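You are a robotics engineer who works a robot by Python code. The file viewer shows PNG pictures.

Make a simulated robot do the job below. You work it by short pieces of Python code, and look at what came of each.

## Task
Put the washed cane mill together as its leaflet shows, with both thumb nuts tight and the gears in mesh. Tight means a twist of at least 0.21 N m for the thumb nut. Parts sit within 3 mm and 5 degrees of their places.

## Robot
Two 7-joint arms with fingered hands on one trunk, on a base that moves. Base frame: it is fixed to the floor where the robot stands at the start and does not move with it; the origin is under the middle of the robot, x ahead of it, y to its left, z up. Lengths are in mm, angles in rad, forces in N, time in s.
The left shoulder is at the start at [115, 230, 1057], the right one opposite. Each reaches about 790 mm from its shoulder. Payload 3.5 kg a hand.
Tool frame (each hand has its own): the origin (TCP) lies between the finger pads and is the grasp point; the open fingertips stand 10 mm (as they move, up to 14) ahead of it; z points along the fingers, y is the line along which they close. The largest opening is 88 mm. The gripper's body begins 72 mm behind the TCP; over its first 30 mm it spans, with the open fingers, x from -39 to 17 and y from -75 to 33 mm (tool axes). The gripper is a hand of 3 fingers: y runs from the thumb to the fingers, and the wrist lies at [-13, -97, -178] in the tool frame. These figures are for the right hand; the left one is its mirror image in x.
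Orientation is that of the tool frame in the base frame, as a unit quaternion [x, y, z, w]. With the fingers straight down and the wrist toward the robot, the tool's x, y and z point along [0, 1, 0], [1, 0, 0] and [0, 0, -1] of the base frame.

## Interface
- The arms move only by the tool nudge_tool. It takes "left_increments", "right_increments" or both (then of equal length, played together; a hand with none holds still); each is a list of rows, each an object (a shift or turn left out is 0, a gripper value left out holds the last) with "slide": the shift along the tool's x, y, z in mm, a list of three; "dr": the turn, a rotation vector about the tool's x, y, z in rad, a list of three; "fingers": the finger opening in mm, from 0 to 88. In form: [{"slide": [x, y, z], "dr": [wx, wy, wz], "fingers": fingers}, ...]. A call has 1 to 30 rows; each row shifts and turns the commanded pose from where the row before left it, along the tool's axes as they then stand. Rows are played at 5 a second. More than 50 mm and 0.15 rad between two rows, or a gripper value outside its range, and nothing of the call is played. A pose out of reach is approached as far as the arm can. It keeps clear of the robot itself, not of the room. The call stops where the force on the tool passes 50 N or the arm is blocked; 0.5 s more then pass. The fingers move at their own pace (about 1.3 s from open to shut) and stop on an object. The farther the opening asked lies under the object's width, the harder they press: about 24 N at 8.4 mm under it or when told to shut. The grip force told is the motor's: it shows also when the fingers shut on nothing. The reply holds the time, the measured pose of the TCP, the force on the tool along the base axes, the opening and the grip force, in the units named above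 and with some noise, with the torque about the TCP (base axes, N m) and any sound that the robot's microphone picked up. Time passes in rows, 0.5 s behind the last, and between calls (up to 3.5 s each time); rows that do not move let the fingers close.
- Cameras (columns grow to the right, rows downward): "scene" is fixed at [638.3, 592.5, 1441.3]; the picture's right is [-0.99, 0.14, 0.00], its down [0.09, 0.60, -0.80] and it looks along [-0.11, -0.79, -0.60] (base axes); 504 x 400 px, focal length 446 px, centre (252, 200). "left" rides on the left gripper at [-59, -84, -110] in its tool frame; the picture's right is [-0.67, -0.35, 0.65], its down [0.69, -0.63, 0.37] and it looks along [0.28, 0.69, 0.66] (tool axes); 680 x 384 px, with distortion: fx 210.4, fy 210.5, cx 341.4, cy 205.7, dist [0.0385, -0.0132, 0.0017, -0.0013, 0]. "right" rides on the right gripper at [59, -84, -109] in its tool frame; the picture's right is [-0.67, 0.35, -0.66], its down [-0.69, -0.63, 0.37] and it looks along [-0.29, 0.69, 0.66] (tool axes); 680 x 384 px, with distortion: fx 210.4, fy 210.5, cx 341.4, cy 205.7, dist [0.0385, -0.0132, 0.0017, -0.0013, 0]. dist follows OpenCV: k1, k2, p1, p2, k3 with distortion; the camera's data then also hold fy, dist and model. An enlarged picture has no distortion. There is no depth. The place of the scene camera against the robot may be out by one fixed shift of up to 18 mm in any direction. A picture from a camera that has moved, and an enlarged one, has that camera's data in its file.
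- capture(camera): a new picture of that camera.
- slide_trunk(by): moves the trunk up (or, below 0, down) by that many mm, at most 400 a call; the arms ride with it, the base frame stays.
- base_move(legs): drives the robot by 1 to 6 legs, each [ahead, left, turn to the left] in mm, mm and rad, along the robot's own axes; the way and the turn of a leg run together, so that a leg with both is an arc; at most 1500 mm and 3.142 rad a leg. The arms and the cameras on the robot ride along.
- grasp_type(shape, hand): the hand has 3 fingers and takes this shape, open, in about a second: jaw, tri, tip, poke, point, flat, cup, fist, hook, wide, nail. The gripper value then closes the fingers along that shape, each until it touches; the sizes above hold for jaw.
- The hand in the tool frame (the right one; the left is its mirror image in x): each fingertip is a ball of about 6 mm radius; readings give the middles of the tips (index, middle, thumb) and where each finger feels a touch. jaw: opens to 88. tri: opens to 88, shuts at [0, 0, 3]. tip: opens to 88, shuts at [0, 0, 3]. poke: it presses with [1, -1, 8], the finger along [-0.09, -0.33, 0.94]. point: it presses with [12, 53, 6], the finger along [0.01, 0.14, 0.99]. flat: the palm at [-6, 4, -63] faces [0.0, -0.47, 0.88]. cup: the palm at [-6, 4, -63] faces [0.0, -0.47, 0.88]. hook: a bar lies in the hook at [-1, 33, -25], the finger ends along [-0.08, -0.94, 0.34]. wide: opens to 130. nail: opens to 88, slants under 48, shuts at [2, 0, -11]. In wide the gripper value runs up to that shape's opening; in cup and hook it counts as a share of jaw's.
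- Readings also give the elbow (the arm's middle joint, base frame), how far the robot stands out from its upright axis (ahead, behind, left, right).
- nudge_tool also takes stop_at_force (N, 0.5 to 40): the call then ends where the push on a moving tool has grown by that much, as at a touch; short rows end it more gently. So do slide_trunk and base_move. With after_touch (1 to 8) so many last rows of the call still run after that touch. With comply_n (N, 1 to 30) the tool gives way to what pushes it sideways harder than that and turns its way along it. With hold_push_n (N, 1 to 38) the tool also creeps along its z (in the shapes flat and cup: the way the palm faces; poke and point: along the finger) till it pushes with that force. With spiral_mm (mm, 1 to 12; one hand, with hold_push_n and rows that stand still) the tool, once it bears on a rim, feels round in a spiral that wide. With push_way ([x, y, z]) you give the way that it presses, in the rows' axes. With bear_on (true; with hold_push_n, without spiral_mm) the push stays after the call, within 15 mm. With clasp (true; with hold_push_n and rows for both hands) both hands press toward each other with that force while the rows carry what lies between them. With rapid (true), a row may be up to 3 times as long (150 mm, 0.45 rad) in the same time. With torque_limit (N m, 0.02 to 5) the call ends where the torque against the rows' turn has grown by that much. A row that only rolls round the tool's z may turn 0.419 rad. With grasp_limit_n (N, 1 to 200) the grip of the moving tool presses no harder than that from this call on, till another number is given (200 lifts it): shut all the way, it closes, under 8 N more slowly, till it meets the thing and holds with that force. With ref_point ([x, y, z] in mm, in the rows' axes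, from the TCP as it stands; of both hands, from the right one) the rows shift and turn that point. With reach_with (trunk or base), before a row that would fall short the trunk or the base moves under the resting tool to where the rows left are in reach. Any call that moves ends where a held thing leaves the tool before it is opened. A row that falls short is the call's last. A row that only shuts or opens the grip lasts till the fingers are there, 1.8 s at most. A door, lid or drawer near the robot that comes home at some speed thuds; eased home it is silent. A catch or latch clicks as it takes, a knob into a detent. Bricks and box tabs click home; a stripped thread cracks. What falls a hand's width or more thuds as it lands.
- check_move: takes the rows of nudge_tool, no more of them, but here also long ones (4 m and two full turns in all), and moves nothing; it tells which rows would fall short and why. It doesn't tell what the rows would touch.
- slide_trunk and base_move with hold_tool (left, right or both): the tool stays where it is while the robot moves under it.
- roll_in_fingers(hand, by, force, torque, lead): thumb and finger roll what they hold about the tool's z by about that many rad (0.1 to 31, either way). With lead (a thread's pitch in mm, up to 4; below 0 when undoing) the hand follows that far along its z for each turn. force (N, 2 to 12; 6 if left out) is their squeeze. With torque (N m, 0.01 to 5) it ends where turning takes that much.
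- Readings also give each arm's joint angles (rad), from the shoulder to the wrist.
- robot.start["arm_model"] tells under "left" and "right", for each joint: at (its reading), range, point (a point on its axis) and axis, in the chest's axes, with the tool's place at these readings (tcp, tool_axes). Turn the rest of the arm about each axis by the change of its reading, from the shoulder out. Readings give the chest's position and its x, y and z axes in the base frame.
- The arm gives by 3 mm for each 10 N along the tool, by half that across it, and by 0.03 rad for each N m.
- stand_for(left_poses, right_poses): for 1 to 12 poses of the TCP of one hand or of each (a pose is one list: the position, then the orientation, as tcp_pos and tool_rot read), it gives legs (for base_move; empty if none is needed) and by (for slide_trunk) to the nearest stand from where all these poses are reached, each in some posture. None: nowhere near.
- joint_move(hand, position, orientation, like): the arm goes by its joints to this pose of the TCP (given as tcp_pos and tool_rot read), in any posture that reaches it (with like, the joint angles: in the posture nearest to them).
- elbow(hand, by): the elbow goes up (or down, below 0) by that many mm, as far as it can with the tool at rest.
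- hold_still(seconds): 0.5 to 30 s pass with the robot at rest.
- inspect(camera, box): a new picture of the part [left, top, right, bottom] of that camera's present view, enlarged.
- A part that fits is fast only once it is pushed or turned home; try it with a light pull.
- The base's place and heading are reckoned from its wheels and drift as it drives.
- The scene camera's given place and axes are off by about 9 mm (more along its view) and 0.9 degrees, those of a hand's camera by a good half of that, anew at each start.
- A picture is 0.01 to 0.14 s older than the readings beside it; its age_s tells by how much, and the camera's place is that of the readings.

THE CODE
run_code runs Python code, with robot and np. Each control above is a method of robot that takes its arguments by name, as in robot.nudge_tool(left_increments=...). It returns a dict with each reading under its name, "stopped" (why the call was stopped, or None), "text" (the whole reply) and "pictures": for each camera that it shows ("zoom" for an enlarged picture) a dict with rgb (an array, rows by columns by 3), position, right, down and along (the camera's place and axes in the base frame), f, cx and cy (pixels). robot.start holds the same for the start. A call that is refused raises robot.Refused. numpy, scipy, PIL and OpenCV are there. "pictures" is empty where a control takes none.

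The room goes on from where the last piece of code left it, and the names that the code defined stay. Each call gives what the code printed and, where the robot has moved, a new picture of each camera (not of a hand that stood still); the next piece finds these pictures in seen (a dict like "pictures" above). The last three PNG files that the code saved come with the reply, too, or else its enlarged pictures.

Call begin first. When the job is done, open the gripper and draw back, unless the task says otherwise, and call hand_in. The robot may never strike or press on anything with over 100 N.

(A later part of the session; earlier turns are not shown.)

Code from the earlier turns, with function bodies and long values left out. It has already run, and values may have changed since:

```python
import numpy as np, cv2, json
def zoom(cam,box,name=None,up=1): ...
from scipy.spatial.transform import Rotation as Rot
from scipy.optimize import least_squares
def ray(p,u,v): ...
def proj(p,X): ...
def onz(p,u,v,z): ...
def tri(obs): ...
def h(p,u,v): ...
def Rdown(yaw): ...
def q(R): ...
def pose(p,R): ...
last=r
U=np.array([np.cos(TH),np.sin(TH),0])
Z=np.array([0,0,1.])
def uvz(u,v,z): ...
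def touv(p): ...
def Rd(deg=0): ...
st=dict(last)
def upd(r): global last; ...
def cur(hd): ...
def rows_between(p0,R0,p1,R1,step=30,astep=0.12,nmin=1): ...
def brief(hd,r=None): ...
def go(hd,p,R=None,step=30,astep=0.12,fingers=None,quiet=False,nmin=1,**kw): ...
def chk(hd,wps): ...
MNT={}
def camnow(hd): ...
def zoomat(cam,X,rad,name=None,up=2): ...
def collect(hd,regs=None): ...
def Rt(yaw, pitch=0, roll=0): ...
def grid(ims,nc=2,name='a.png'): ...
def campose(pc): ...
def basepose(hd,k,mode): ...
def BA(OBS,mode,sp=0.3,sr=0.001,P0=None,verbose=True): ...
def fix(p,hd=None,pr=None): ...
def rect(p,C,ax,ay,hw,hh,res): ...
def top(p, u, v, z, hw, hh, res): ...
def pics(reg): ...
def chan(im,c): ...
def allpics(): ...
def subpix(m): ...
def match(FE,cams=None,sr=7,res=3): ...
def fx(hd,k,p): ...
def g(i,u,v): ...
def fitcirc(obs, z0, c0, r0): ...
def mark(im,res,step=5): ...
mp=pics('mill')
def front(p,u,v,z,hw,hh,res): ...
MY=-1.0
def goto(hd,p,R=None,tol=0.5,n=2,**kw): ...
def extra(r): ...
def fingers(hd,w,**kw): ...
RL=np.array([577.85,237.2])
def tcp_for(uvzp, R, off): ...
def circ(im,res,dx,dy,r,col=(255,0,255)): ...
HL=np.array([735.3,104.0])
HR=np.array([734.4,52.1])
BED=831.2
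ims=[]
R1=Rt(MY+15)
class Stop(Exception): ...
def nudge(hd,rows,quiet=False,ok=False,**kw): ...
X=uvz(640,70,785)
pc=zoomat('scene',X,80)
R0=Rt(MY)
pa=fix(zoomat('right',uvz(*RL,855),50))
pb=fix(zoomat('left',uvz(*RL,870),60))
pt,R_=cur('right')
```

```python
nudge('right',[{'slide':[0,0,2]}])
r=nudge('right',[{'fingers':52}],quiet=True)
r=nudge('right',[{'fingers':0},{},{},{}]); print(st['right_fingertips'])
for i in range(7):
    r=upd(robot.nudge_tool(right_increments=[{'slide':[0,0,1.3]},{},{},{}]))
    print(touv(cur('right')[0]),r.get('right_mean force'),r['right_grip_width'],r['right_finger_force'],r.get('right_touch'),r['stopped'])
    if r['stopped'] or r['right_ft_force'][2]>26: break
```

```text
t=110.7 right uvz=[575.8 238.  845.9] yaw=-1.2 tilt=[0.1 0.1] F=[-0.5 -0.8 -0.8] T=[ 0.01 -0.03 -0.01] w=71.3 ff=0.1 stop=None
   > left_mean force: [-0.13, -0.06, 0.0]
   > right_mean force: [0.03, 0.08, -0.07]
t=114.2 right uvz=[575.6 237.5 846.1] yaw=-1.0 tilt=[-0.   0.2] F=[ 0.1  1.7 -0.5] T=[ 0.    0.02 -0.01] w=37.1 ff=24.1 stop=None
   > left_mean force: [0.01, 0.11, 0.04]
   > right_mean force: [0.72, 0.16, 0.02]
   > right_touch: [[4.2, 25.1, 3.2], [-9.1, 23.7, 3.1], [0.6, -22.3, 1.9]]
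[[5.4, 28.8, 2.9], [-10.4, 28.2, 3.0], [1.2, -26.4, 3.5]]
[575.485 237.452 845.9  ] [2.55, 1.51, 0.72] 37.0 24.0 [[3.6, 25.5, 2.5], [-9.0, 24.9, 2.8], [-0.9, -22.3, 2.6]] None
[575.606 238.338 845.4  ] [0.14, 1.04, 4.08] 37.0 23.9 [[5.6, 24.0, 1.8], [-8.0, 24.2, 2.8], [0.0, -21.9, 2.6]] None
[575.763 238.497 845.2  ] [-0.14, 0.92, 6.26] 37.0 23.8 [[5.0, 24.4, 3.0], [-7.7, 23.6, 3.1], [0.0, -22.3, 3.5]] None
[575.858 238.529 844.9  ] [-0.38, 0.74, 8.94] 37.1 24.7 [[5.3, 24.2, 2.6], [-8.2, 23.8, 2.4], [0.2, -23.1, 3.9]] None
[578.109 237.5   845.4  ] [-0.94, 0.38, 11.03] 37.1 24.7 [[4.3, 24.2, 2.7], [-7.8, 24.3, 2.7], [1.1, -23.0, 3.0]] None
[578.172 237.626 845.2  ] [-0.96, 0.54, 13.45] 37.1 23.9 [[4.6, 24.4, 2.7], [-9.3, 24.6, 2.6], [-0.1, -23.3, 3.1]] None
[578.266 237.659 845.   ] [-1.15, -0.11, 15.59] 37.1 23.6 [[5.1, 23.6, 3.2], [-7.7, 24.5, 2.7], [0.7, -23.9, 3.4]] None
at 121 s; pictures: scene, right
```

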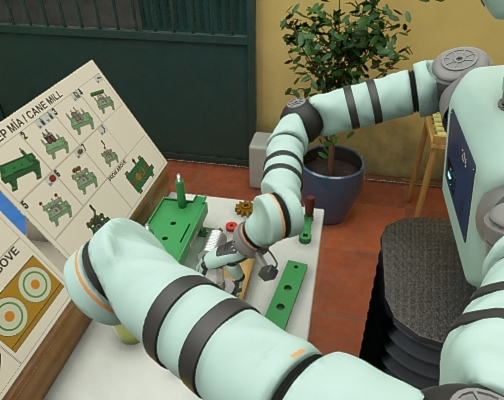

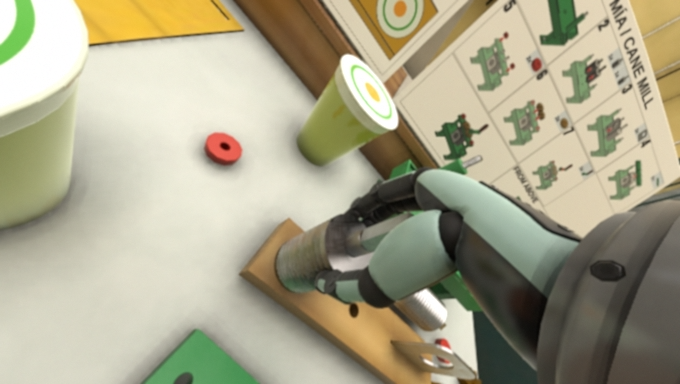

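```python
def campose_now(hd):
    p=robot.inspect(camera=hd,box=[300,150,420,220])['pictures']['zoom']; P,R=campose(p); t,Rm=MNT[hd]; Rt_=R@Rm.T
    return P-Rt_@t,Rt_
print(touv(campose_now('right')[0]))
for i in range(6):
    r=upd(robot.nudge_tool(right_increments=[{'slide':[0,0,1.3]},{},{},{}]))
    print(touv(cur('right')[0]),touv(campose_now('right')[0]),r.get('right_mean force'),r['right_grip_width'],r['right_finger_force'],r.get('right_touch'),r['stopped'])
    if r['stopped'] or r['right_ft_force'][2]>27: break
```

```text
[577.844 238.943 844.437]
[577.787 238.446 843.6  ] [577.982 239.165 844.076] [-1.14, -0.36, 17.65] 37.2 24.2 [[5.4, 24.1, 2.8], [-9.1, 24.4, 3.2], [0.1, -22.7, 3.1]] None
[577.753 238.857 844.2  ] [577.928 240.119 842.643] [-0.57, 0.42, 18.54] 37.2 23.2 [[3.6, 23.4, 3.0], [-9.3, 23.3, 2.8], [-0.7, -22.4, 4.0]] None
[577.405 238.95  842.2  ] [577.888 238.753 842.252] [1.1, 1.4, 20.31] 37.2 23.8 [[3.5, 24.8, 2.9], [-9.3, 24.5, 3.1], [0.7, -22.1, 3.6]] None
[578.573 239.242 840.   ] [577.201 239.99  839.689] [0.76, 1.84, 20.1] 37.1 23.8 [[3.0, 23.3, 2.8], [-9.2, 23.6, 2.5], [0.5, -23.4, 1.4]] None
[578.156 240.156 838.9  ] [578.412 240.703 838.955] [2.07, 1.63, 19.95] 37.1 24.3 [[2.7, 24.2, 3.1], [-9.9, 24.1, 3.3], [0.3, -22.8, 1.8]] None
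[578.156 240.156 838.9  ] [578.413 240.701 838.857] [1.96, 1.01, 19.63] 37.1 24.1 [[3.0, 23.8, 2.5], [-8.9, 24.5, 2.2], [-0.1, -23.1, 1.7]] None
at 126 s; pictures: scene, right, 268_zoom.png, 270_zoom.png, 272_zoom.png
```

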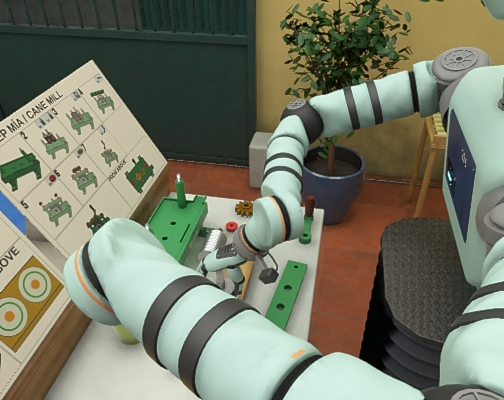

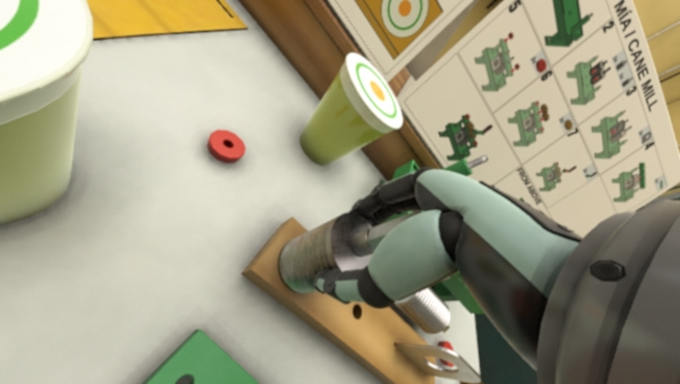

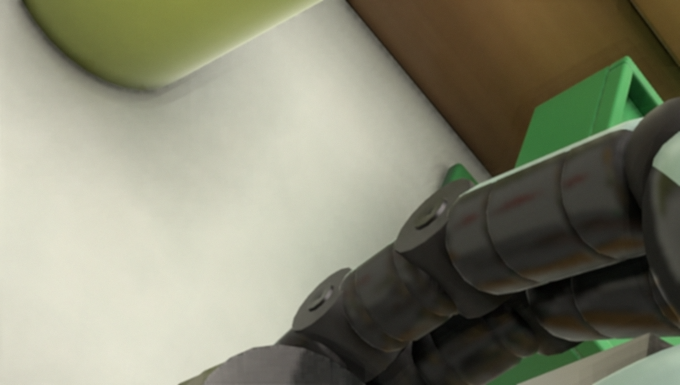

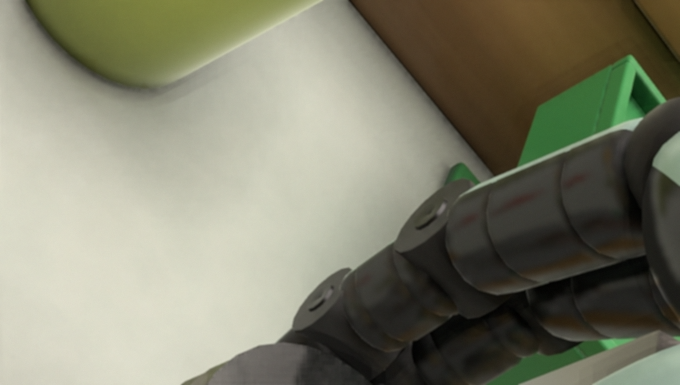

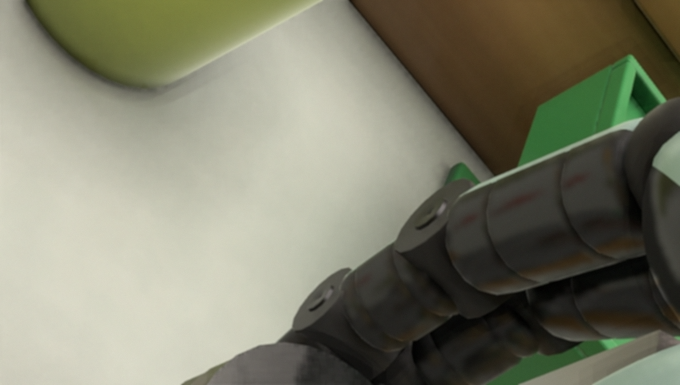

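```python
def mf(hd): 
    m=last.get(hd+'_mean force'); return None if m is None else touv(m)
def step(hd,rows,**kw):
    r=upd(robot.nudge_tool(**{hd+'_increments':rows},**kw))
    p,R=cur(hd)
    print(f"t={r['time_s']} uvz={touv(p).round(1)} mF={mf(hd)} T={touv(r[hd+'_torque']).round(2)} w={r[hd+'_grip_width']} ff={r[hd+'_finger_force']} {r['stopped'] or ''}", [l for l in r['text'].split('\n') if l.startswith('heard')] or '')
    return r
for i in range(4):
    r=step('right',[{'slide':[0,0,-2]}]*2+[{},{},{}])
    if r['stopped']: break
r=step('right',[{'slide':[0,0,-1]}]*2+[{},{},{}])
```

```text
t=127.4 uvz=[578.1 240.  839.4] mF=[ 1.012  2.457 13.18 ] T=[ 0.02 -0.07  0.07] w=37.5 ff=24.2  
t=128.5 uvz=[577.7 239.5 840.7] mF=[-0.404  2.989  5.76 ] T=[-0.02 -0.05  0.06] w=37.4 ff=23.9  
t=129.6 uvz=[577.4 239.8 841.9] mF=[0.918 1.928 0.06 ] T=[ 0.01 -0.1   0.06] w=36.7 ff=23.9  
t=130.7 uvz=[577.4 238.4 843.5] mF=[ 0.62   0.412 -3.07 ] T=[-0.02 -0.05  0.01] w=36.3 ff=23.4  
t=131.8 uvz=[578.2 237.8 844.1] mF=[ 0.27  -0.172 -4.27 ] T=[ 0.   -0.03  0.03] w=36.7 ff=24.6
at 132 s; pictures: scene, right
```

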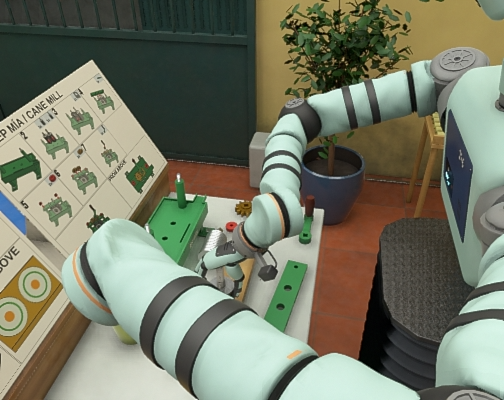

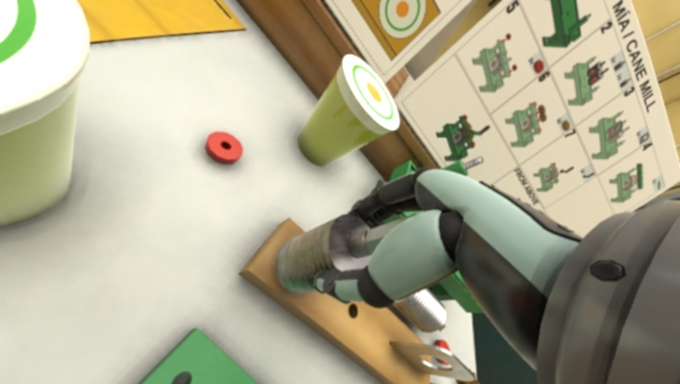

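```python
for i in range(6):
    r=step('right',[{'slide':[0,0,-1]}]*2+[{},{},{}])
    if r['stopped']: break
def sideview(hw=50,hh=70,dz=15,res=4):
    pt,R_=cur('right'); pb=fix(zoomat('left',pt-Z*dz,max(hw,hh)))
    d=pt-pb['position']; d[2]=0; d/=np.linalg.norm(d); ax=np.cross(d,Z)
    return mark(rect(pb,pt-Z*dz,ax,-Z,hw,hh,res)[0],res)
def held(): return robot.inspect(camera='right',box=[250,180,430,310])['pictures']['zoom']['rgb']
h0=held(); grid([sideview(),h0],2)
```

```text
t=132.9 uvz=[577.5 238.4 847.1] mF=[ 1.018  0.051 -3.91 ] T=[ 0.01 -0.06  0.03] w=36.7 ff=24.1  
t=134.0 uvz=[577.3 236.8 848.8] mF=[ 0.898 -0.434 -9.71 ] T=[ 0.04 -0.07  0.02] w=36.0 ff=24.4  
t=135.1 uvz=[576.9 238.  853.4] mF=[  1.092  -0.167 -10.12 ] T=[-0.01 -0.11 -0.02] w=35.9 ff=23.5  
t=136.2 uvz=[577.9 238.3 856.4] mF=[  0.277   0.242 -10.26 ] T=[ 0.03  0.03 -0.01] w=35.9 ff=23.5  
t=137.3 uvz=[577.7 238.8 858.2] mF=[-0.109 -0.301 -9.98 ] T=[ 0.02 -0.02 -0.02] w=35.4 ff=24.3  
t=138.5 uvz=[577.6 237.  860. ] mF=[  0.111   0.017 -10.25 ] T=[0.01 0.01 0.02] w=35.4 ff=23.7
at 139 s; pictures: scene, right, a.png
```

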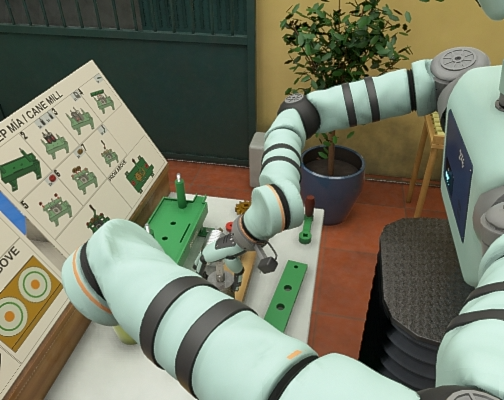

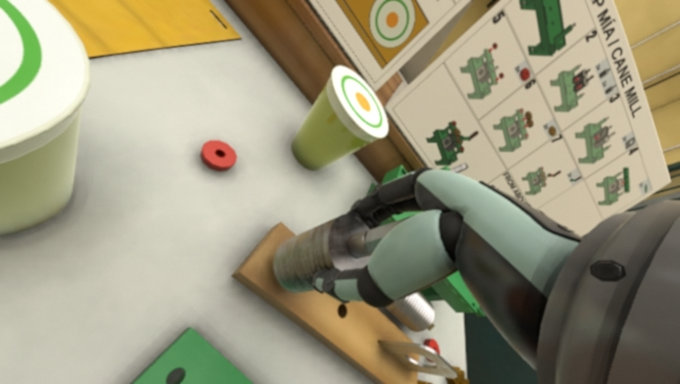

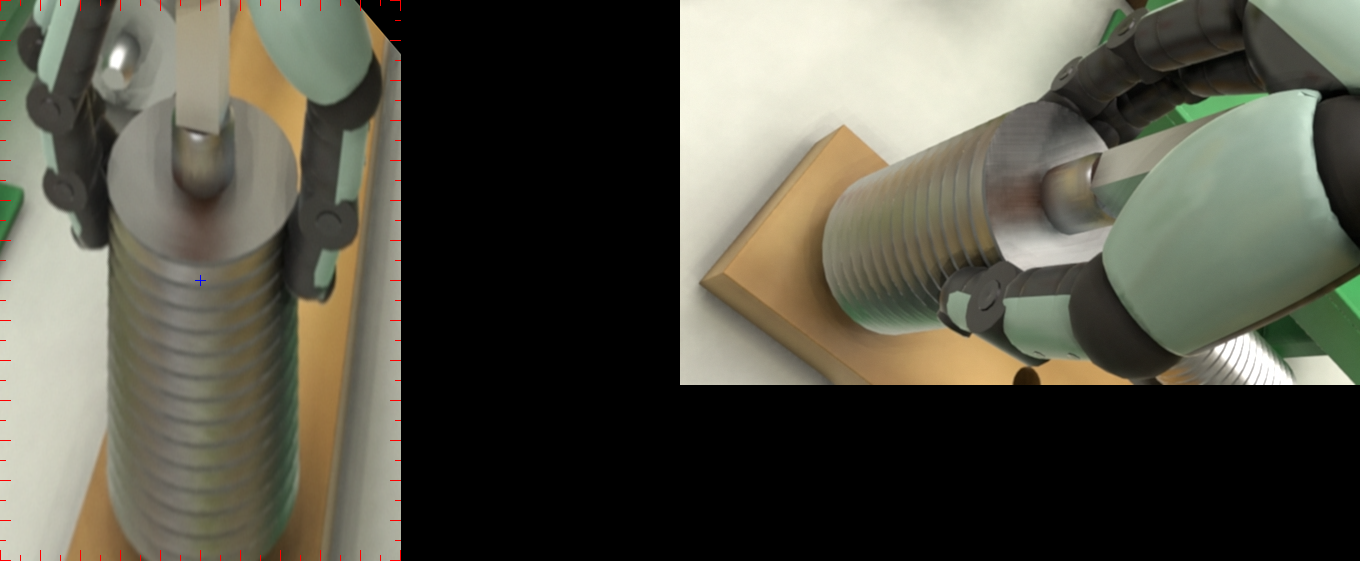

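```python
def shift(h0,h1):
    # shift of the roller in the hand picture (top-face region)
    a=cv2.cvtColor(h0,cv2.COLOR_RGB2GRAY).astype(np.float32); b=cv2.cvtColor(h1,cv2.COLOR_RGB2GRAY).astype(np.float32)
    out=[]
    for (x0,y0,x1,y1) in((350,150,425,240),(280,130,330,230),(265,270,330,340)):
        m=cv2.matchTemplate(b[y0-25:y1+25,x0-40:x1+40],a[y0:y1,x0:x1],cv2.TM_CCOEFF_NORMED); s_=subpix(m)
        out.append(None if s_ is None else (round(s_[0]-40,1),round(s_[1]-25,1),round(float(s_[2]),2)))
    return out
r=step('right',[{'slide':[0,0,1]}]*5+[{},{},{}]); print(shift(h0,held()))
upd(robot.hold_still(seconds=8)); print(shift(h0,held()),st['right_grip_width'])
for lim in(21,18,16,14):
    r=step('right',[{'fingers':0}]+[{}]*8,grasp_limit_n=lim); print(lim,shift(h0,held()))
    if mf('right')[2]>-8: break
r=step('right',[{'fingers':0}]+[{}]*4,grasp_limit_n=200); h1=held(); print(shift(h0,h1))
grid([h0,h1],2)
```

```text
t=140.2 uvz=[577.1 238.4 855.6] mF=[ 0.162 -0.135 -9.98 ] T=[ 0.03  0.01 -0.02] w=35.4 ff=24.6  
[(np.float64(0.1), np.float64(0.3), 0.99), (np.float64(0.1), np.float64(0.6), 0.97), (np.float64(2.0), np.float64(1.5), 0.99)]
[(np.float64(-3.8), np.float64(-0.5), 0.98), (np.float64(-4.1), np.float64(0.7), 0.94), (np.float64(-3.8), np.float64(-2.1), 0.98)] 35.4
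t=150.1 uvz=[577.1 238.4 855.6] mF=[  0.187   0.412 -10.04 ] T=[0.   0.   0.03] w=35.8 ff=21.2  
21 [(np.float64(-1.3), np.float64(3.3), 0.96), (np.float64(-1.9), np.float64(3.8), 0.93), (np.float64(1.1), np.float64(5.1), 0.97)]
t=152.0 uvz=[577.1 238.4 855.6] mF=[ 0.442  0.161 -9.8  ] T=[ 0.02 -0.02  0.  ] w=36.6 ff=17.7  
18 [(np.float64(-4.5), np.float64(2.3), 0.96), (np.float64(-4.9), np.float64(3.0), 0.92), (np.float64(-2.1), np.float64(3.8), 0.97)]
t=153.9 uvz=[577.1 238.4 855.6] mF=[ 0.251 -0.21  -9.79 ] T=[-0.01 -0.04  0.  ] w=37.8 ff=16.4  
16 [(np.float64(-4.2), np.float64(3.1), 0.95), (np.float64(-4.4), np.float64(2.8), 0.91), (np.float64(-2.4), np.float64(4.7), 0.97)]
t=155.8 uvz=[577.1 238.4 855.6] mF=[ 0.267 -0.194 -9.81 ] T=[ 0.02 -0.02 -0.01] w=38.2 ff=14.5  
14 [(np.float64(-4.4), np.float64(3.1), 0.96), (np.float64(-4.4), np.float64(3.0), 0.91), (np.float64(-2.2), np.float64(5.2), 0.98)]
t=156.9 uvz=[577.1 238.4 855.6] mF=[  0.259   0.014 -10.04 ] T=[-0.01 -0.01 -0.03] w=35.0 ff=24.1  
[(np.float64(-2.7), np.float64(4.9), 0.96), (np.float64(-2.9), np.float64(4.2), 0.9), (np.float64(-1.4), np.float64(2.3), 0.95)]
at 157 s; pictures: scene, right, a.png
```

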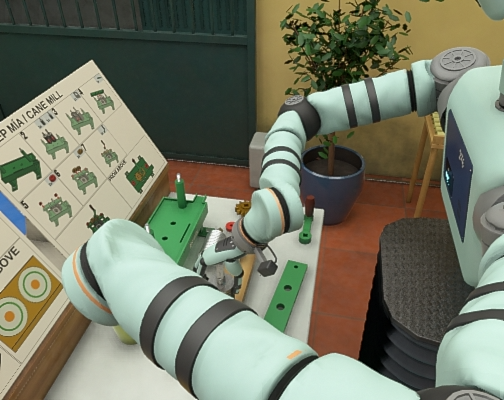

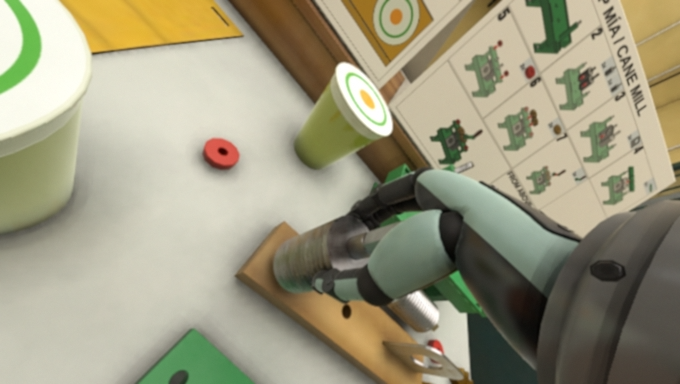

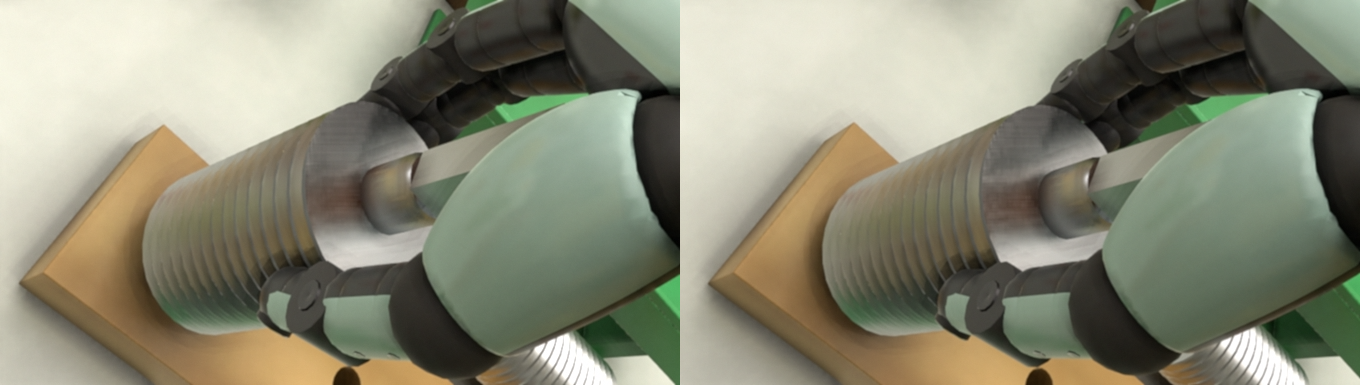

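```python
def glide_rows(R0,dp,rv=(0,0,0),n=20,pivot=None,tail=3):
    # smooth relative move; dp, rv in base axes; pivot: tool-frame point that goes straight
    s_=np.linspace(0,1,n+1); s_=s_-np.sin(2*np.pi*s_)/(2*np.pi)*0.85 if n>3 else s_
    piv=np.zeros(3) if pivot is None else np.array(pivot,float)
    Rs=[Rot.from_rotvec(np.array(rv,float)*x).as_matrix()@R0 for x in s_]
    Ps=[np.array(dp,float)*x+R0@piv-Rk@piv for x,Rk in zip(s_,Rs)]
    rows=[{'slide':[float(x) for x in Rs[i].T@(Ps[i+1]-Ps[i])],'dr':[float(x) for x in Rot.from_matrix(Rs[i].T@Rs[i+1]).as_rotvec()]} for i in range(n)]
    return rows+[{}]*min(tail,30-n)
def glide(hd,du=0,dv=0,dz=0,yaw=0,n=20,rv=None,pivot=None,ok=False,**kw):
    rv=Z*np.radians(yaw) if rv is None else rv
    r=step(hd,glide_rows(cur(hd)[1],uvz(du,dv,dz),rv,n,pivot),**kw)
    if r['stopped'] and not ok: raise Stop(r['stopped'])
    return r
def chkslip(h0,lim=12):
    s_=shift(h0,held()); print('   slip',[None if x is None else tuple(float(y) for y in x) for x in s_],st['right_fingertips'])
    if s_[0] is None or np.hypot(s_[0][0],s_[0][1])>lim: raise Stop('slip')
h0=held()
glide('right',dz=25,n=10); chkslip(h0)
glide('right',du=25,dv=-20,n=12); chkslip(h0)
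glide('right',dz=48,n=14); chkslip(h0)
glide('right',du=40,dv=-70,n=25); chkslip(h0)
```

```text
t=159.6 uvz=[577.2 238.  878.6] mF=[-0.025 -0.082 -9.93 ] T=[ 0.05 -0.    0.  ] w=34.6 ff=23.8  
   slip [(1.3, 0.7, 0.97), (1.8, -0.9, 0.9), (1.9, 0.4, 0.99)] [[4.1, 25.7, 2.9], [-9.8, 26.0, 3.0], [1.0, -27.1, 2.9]]
t=162.7 uvz=[602.6 217.1 879.4] mF=[-0.159  0.062 -9.86 ] T=[ 0.03 -0.01 -0.01] w=34.6 ff=24.1  
   slip [(1.4, 1.1, 0.95), (1.5, -1.0, 0.8), (2.1, 0.4, 0.97)] [[4.1, 25.7, 2.9], [-9.8, 26.0, 3.0], [1.0, -27.1, 2.9]]
t=166.2 uvz=[603.5 217.8 927.3] mF=[  0.191   0.308 -10.01 ] T=[ 0.    0.   -0.04] w=34.6 ff=23.1  
   slip [(1.1, 1.7, 0.94), None, (2.7, 0.8, 0.97)] [[4.1, 25.7, 2.9], [-9.8, 26.0, 3.0], [1.0, -27.1, 2.9]]
t=171.9 uvz=[644.3 147.9 928.3] mF=[ 0.231 -0.059 -9.64 ] T=[ 0.02 -0.03 -0.01] w=34.6 ff=23.6  
   slip [(1.3, 2.2, 0.94), (2.0, -0.7, 0.64), (2.7, 0.8, 0.94)] [[4.1, 25.7, 2.9], [-9.8, 26.0, 3.0], [1.0, -27.1, 2.9]]
at 172 s; pictures: scene, right, 308_zoom.png, 310_zoom.png, 312_zoom.png
```

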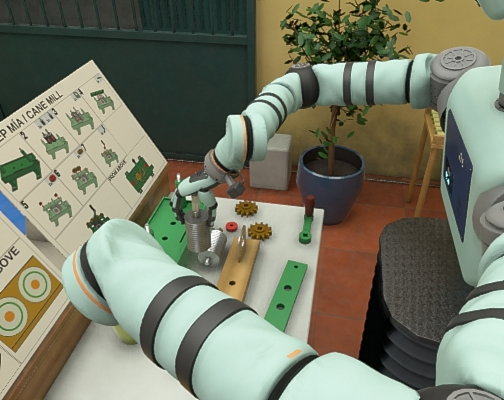

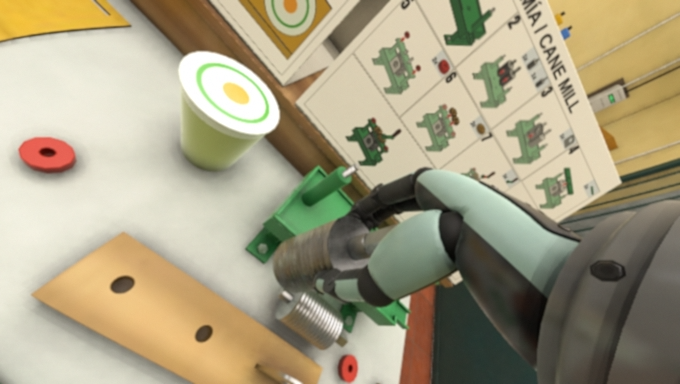

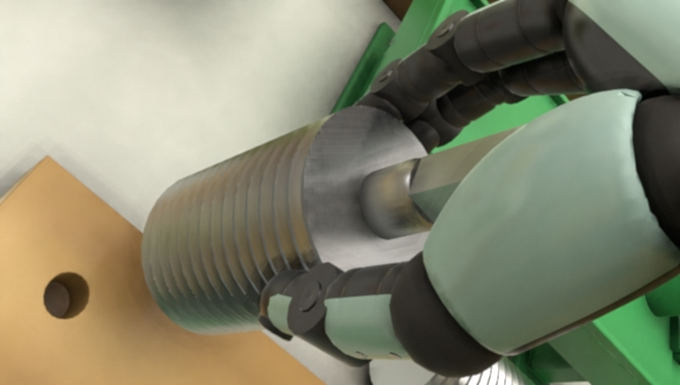

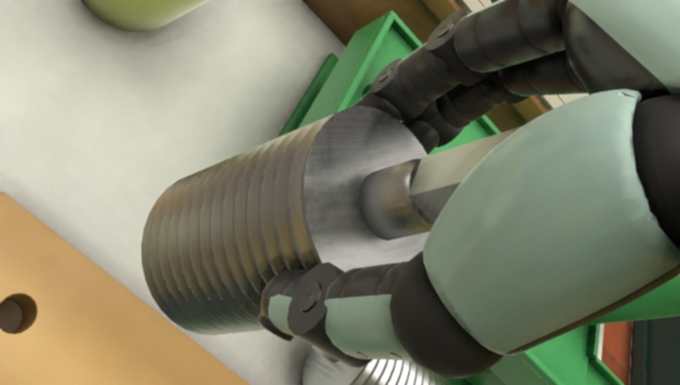

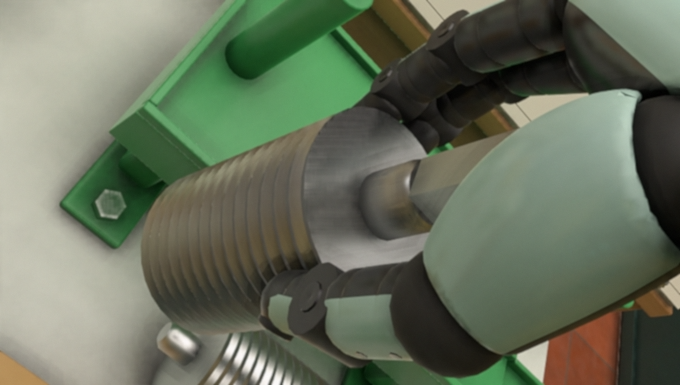

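```python
p=touv(cur('right')[0])
glide('right',du=734.4-p[0],dv=53.2-p[1],n=27); chkslip(h0)
pt,R_=cur('right')
def ring(c,r,axis=Z,n=72):
    a=np.cross(axis,[0.3,0.9,0.1]); a/=np.linalg.norm(a); b=np.cross(axis,a); t=np.linspace(0,2*np.pi,n)
    return c+r*(np.cos(t)[:,None]*a+np.sin(t)[:,None]*b)
def over(p,curves,up=2,col=(255,0,255)):
    im=cv2.resize(p['rgb'],None,fx=up,fy=up,interpolation=cv2.INTER_CUBIC)
    for c in curves:
        uv=(proj(p,c)+0.5)*up-0.5
        if np.abs(uv).max()<1e4: cv2.polylines(im,[np.round(uv*16).astype(np.int32)],False,col,1,cv2.LINE_AA,4)
    return im
def mill_curves():
    cs=[ring(uvz(*HL,BED),6.5),ring(uvz(*HR,BED),6.5)]
    for s_ in(SL,SR): cs+=[ring(uvz(*s_,BED),10.5),ring(uvz(*s_,903),10.5),ring(uvz(*s_,922),3.5)]
    return cs
MC=(HL+HR)/2; MV=np.array([np.sin(np.radians(-MY)),np.cos(np.radians(MY))]); MU=np.array([MV[1],-MV[0]])
SL=MC+90*MV; SR=MC-90*MV; print(MC,SL,SR)
pa=fix(zoomat('right',pt-Z*45,65)); pb=fix(zoomat('left',pt-Z*35,70))
ztop=pt[2]+10
cs=mill_curves()+[ring(uvz(*HR,ztop),24),ring(uvz(*HR,ztop-69.5),24),ring(uvz(*HR,ztop),7.7)]
grid([over(pa,cs),over(pb,cs)],1)
```

```text
t=178.4 uvz=[733.7  53.4 928.2] mF=[ -0.221  -0.065 -10.17 ] T=[ 0.02 -0.    0.04] w=34.2 ff=24.0  
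   slip [(0.7, 3.1, 0.89), None, (0.8, -0.6, 0.92)] [[4.1, 25.7, 2.9], [-9.8, 26.0, 3.0], [1.0, -27.1, 2.9]]
[734.85  78.05] [736.421 168.036] [733.279 -11.936]
at 178 s; pictures: scene, right, a.png
```

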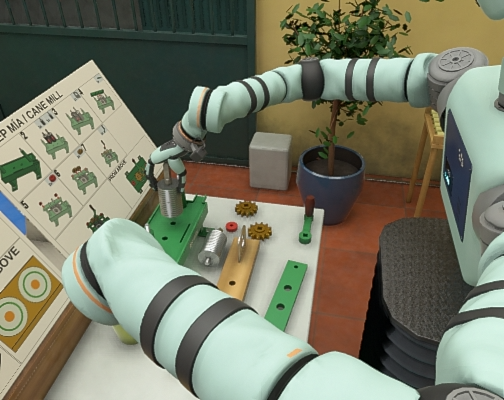

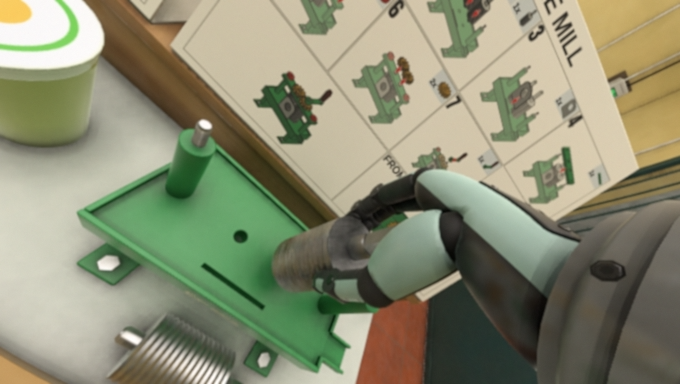

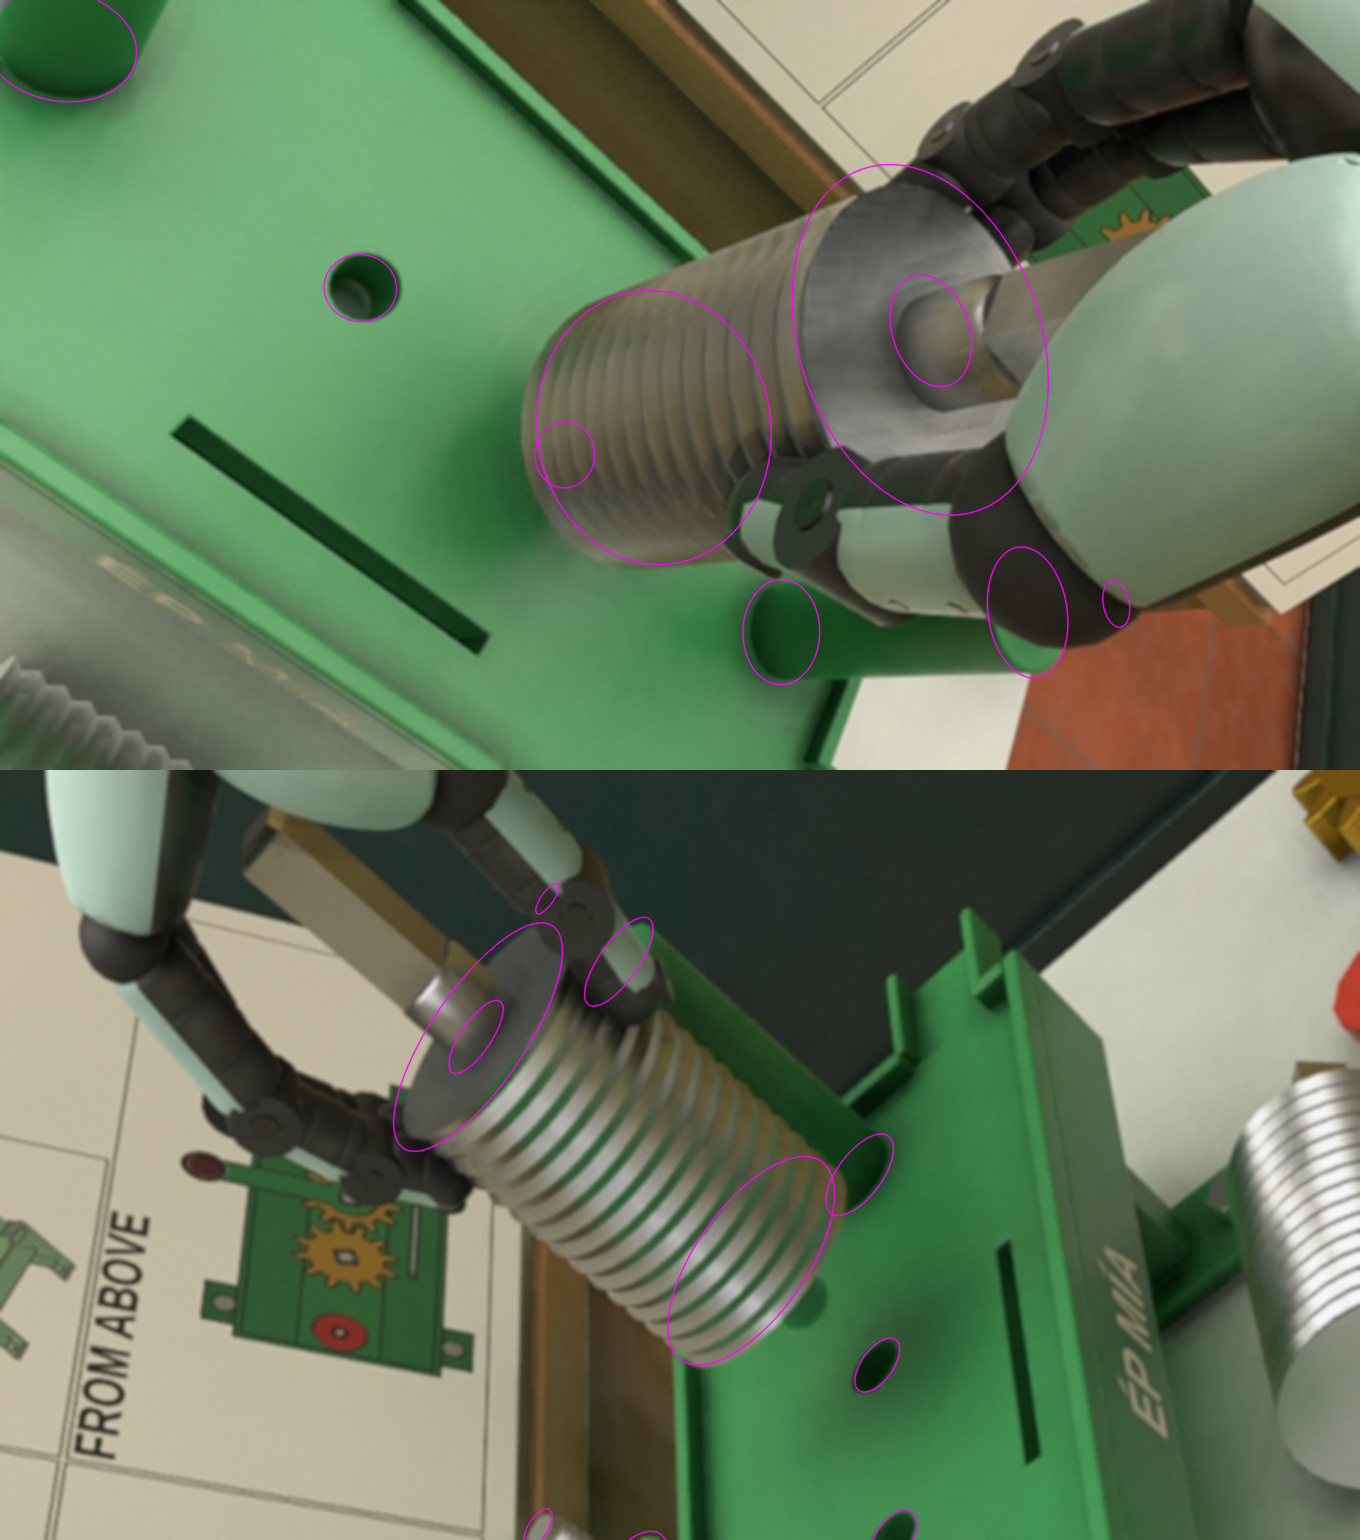

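```python
def ptdist(p,curve,pts):
    uv=proj(p,curve); a=uv[:-1]; b=uv[1:]; out=[]
    for q_ in pts:
        t=np.clip(((q_-a)*(b-a)).sum(1)/((b-a)**2).sum(1),0,1); out.append(np.linalg.norm(a+t[:,None]*(b-a)-q_,axis=1).min())
    return out
def P2(pts,oy=0,ox=0,up=2): return (np.array(pts,float)-[ox,oy]+0.5)/up-0.5
def fitroll(obs,c0,L=69.5):
    # obs: list of (pic, depth along axis from top face, radius, pts)
    def un(x):
        ax=uvz(x[3],x[4],-100); return uvz(*x[:3]),ax/np.linalg.norm(ax)
    def f(x):
        c,ax=un(x); r=[]
        for p,d,rad,pts in obs:
            if rad==0: r+=list((proj(p,c+ax*d)[0]-pts[0]))
            else: r+=ptdist(p,ring(c+ax*d,rad,ax,180),pts)
        return r
    s_=least_squares(f,[*c0,0,0],loss='soft_l1'); c,ax=un(s_.x); print('top',touv(c),'tilt%',s_.x[3:],'res',np.round(s_.fun,1)); return c,ax
c,ax=fitroll([(pa,0,23.7,P2([(803,320),(830,222),(900,183),(1015,265),(820,430)])),(pa,69.5,23.7,P2([(521,420),(545,340),(545,515),(610,562)])),
 (pb,0,23.7,P2([(405,1125),(412,1080),(530,926),(520,1055),(440,1135)],770)),(pb,69.5,23.7,P2([(705,1366),(775,1325),(835,1240),(845,1195)],770))],(734,52,938))
print('pin',touv(c+ax*84))
cs=[ring(c,23.7,ax),ring(c+ax*69.5,23.7,ax),ring(c,7.7,ax),ring(c+ax*82,6,ax),ring(c+ax*85,3.5,ax)]
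grid([over(pa,cs),over(pb,cs)],1)
```

```text
top [732.749  50.102 936.992] tilt% [-0.542  6.402] res [1.3 1.2 0.5 4.8 1.6 0.2 0.4 1.  0.  0.3 1.2 1.6 1.  1.6 0.3 0.4 1.  0.4]
pin [732.295  55.468 853.165]
at 178 s; pictures: a.png
```

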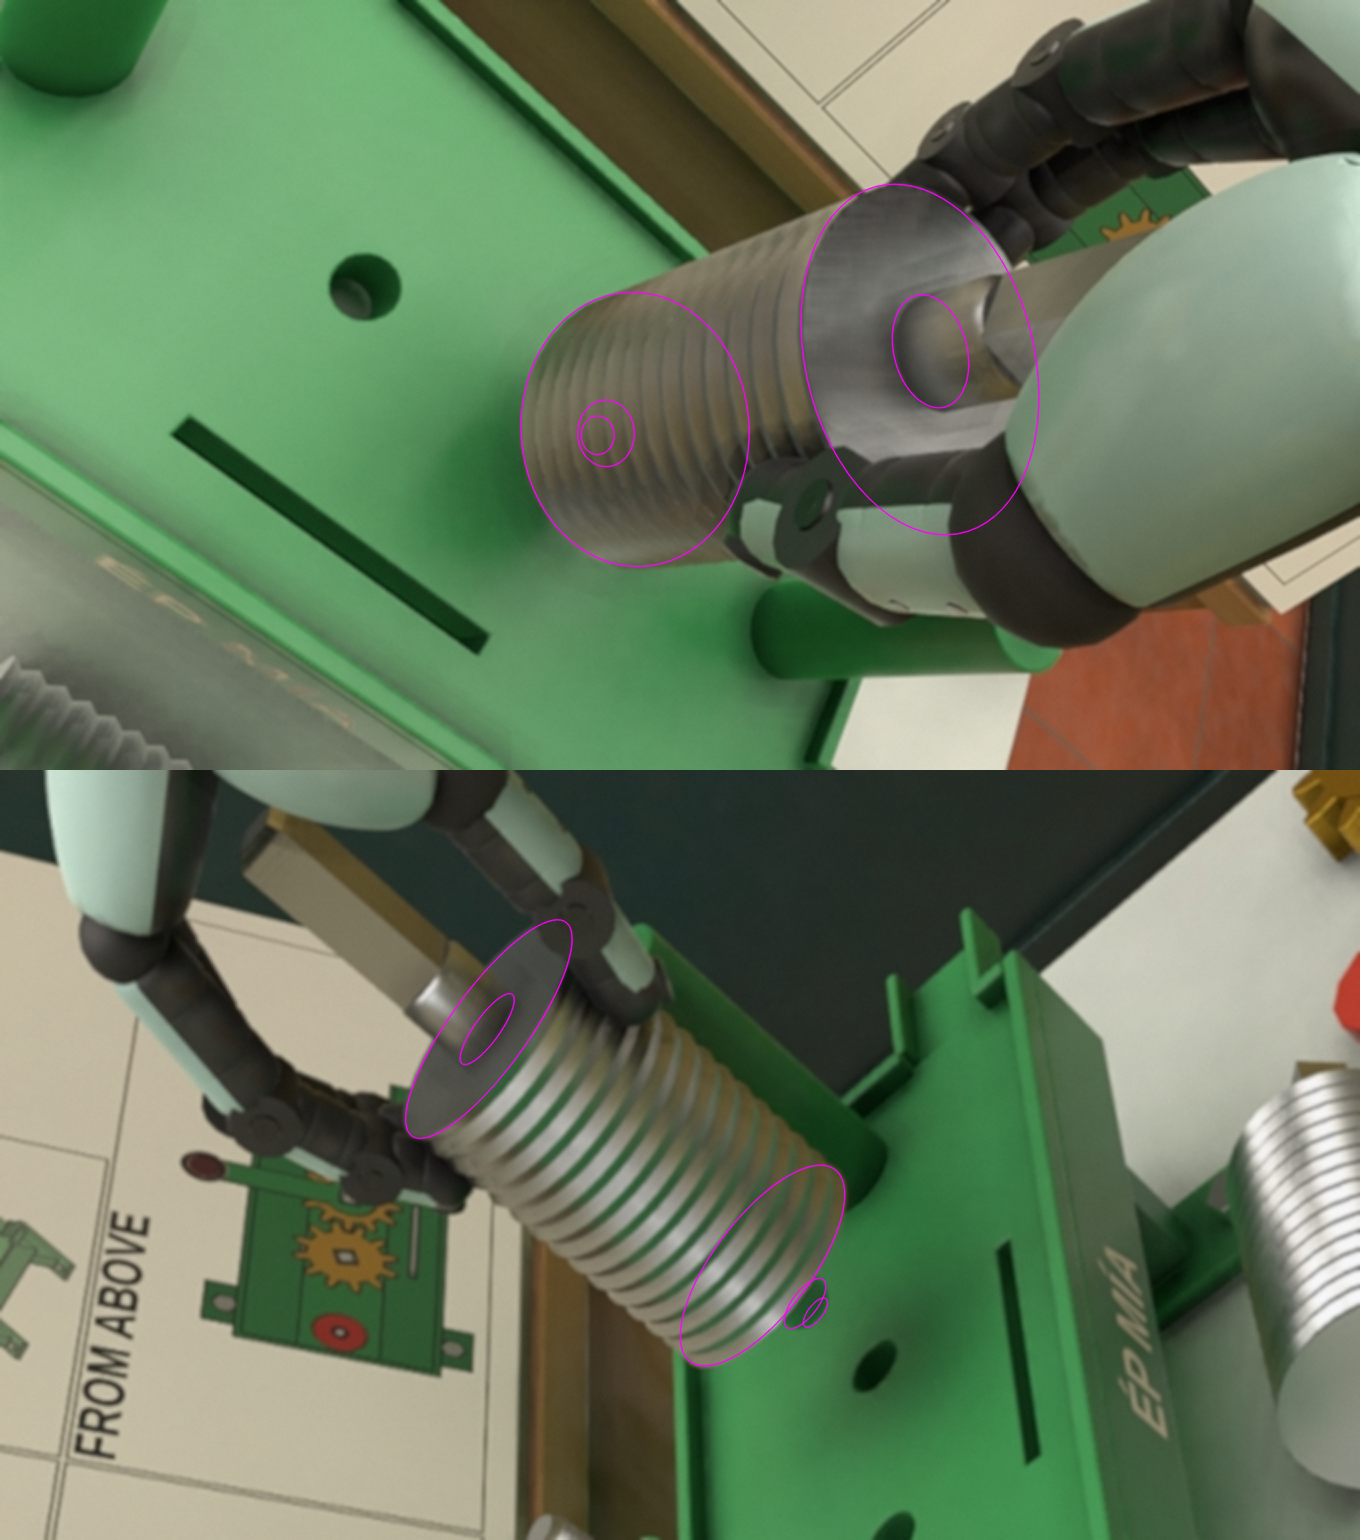

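```python
pin=c+ax*84; piv=R_.T@(pin-pt)
glide('right',du=1.9,dv=-3.0,dz=-16,rv=-U*0.055,pivot=piv,n=14); chkslip(h0)
pt,R_=cur('right')
pa=fix(zoomat('right',pt-Z*45,65)); pb=fix(zoomat('left',pt-Z*45,60))
ztop=921.5
cs=mill_curves()+[ring(uvz(*HR,ztop),23.7),ring(uvz(*HR,ztop-69.5),23.7),ring(uvz(*HR,ztop),7.7),ring(uvz(*HR,ztop-82),6)]
grid([over(pa,cs),over(pb,cs)],1)
```

```text
t=181.9 uvz=[734.3  55.4 912.2] mF=[  0.065   0.149 -10.07 ] T=[ 0.    0.   -0.01] w=34.2 ff=24.2  
   slip [(2.3, 4.0, 0.91), None, (2.1, 0.1, 0.9)] [[4.1, 25.7, 2.9], [-9.8, 26.0, 3.0], [1.0, -27.1, 2.9]]
at 182 s; pictures: scene, right, a.png
```

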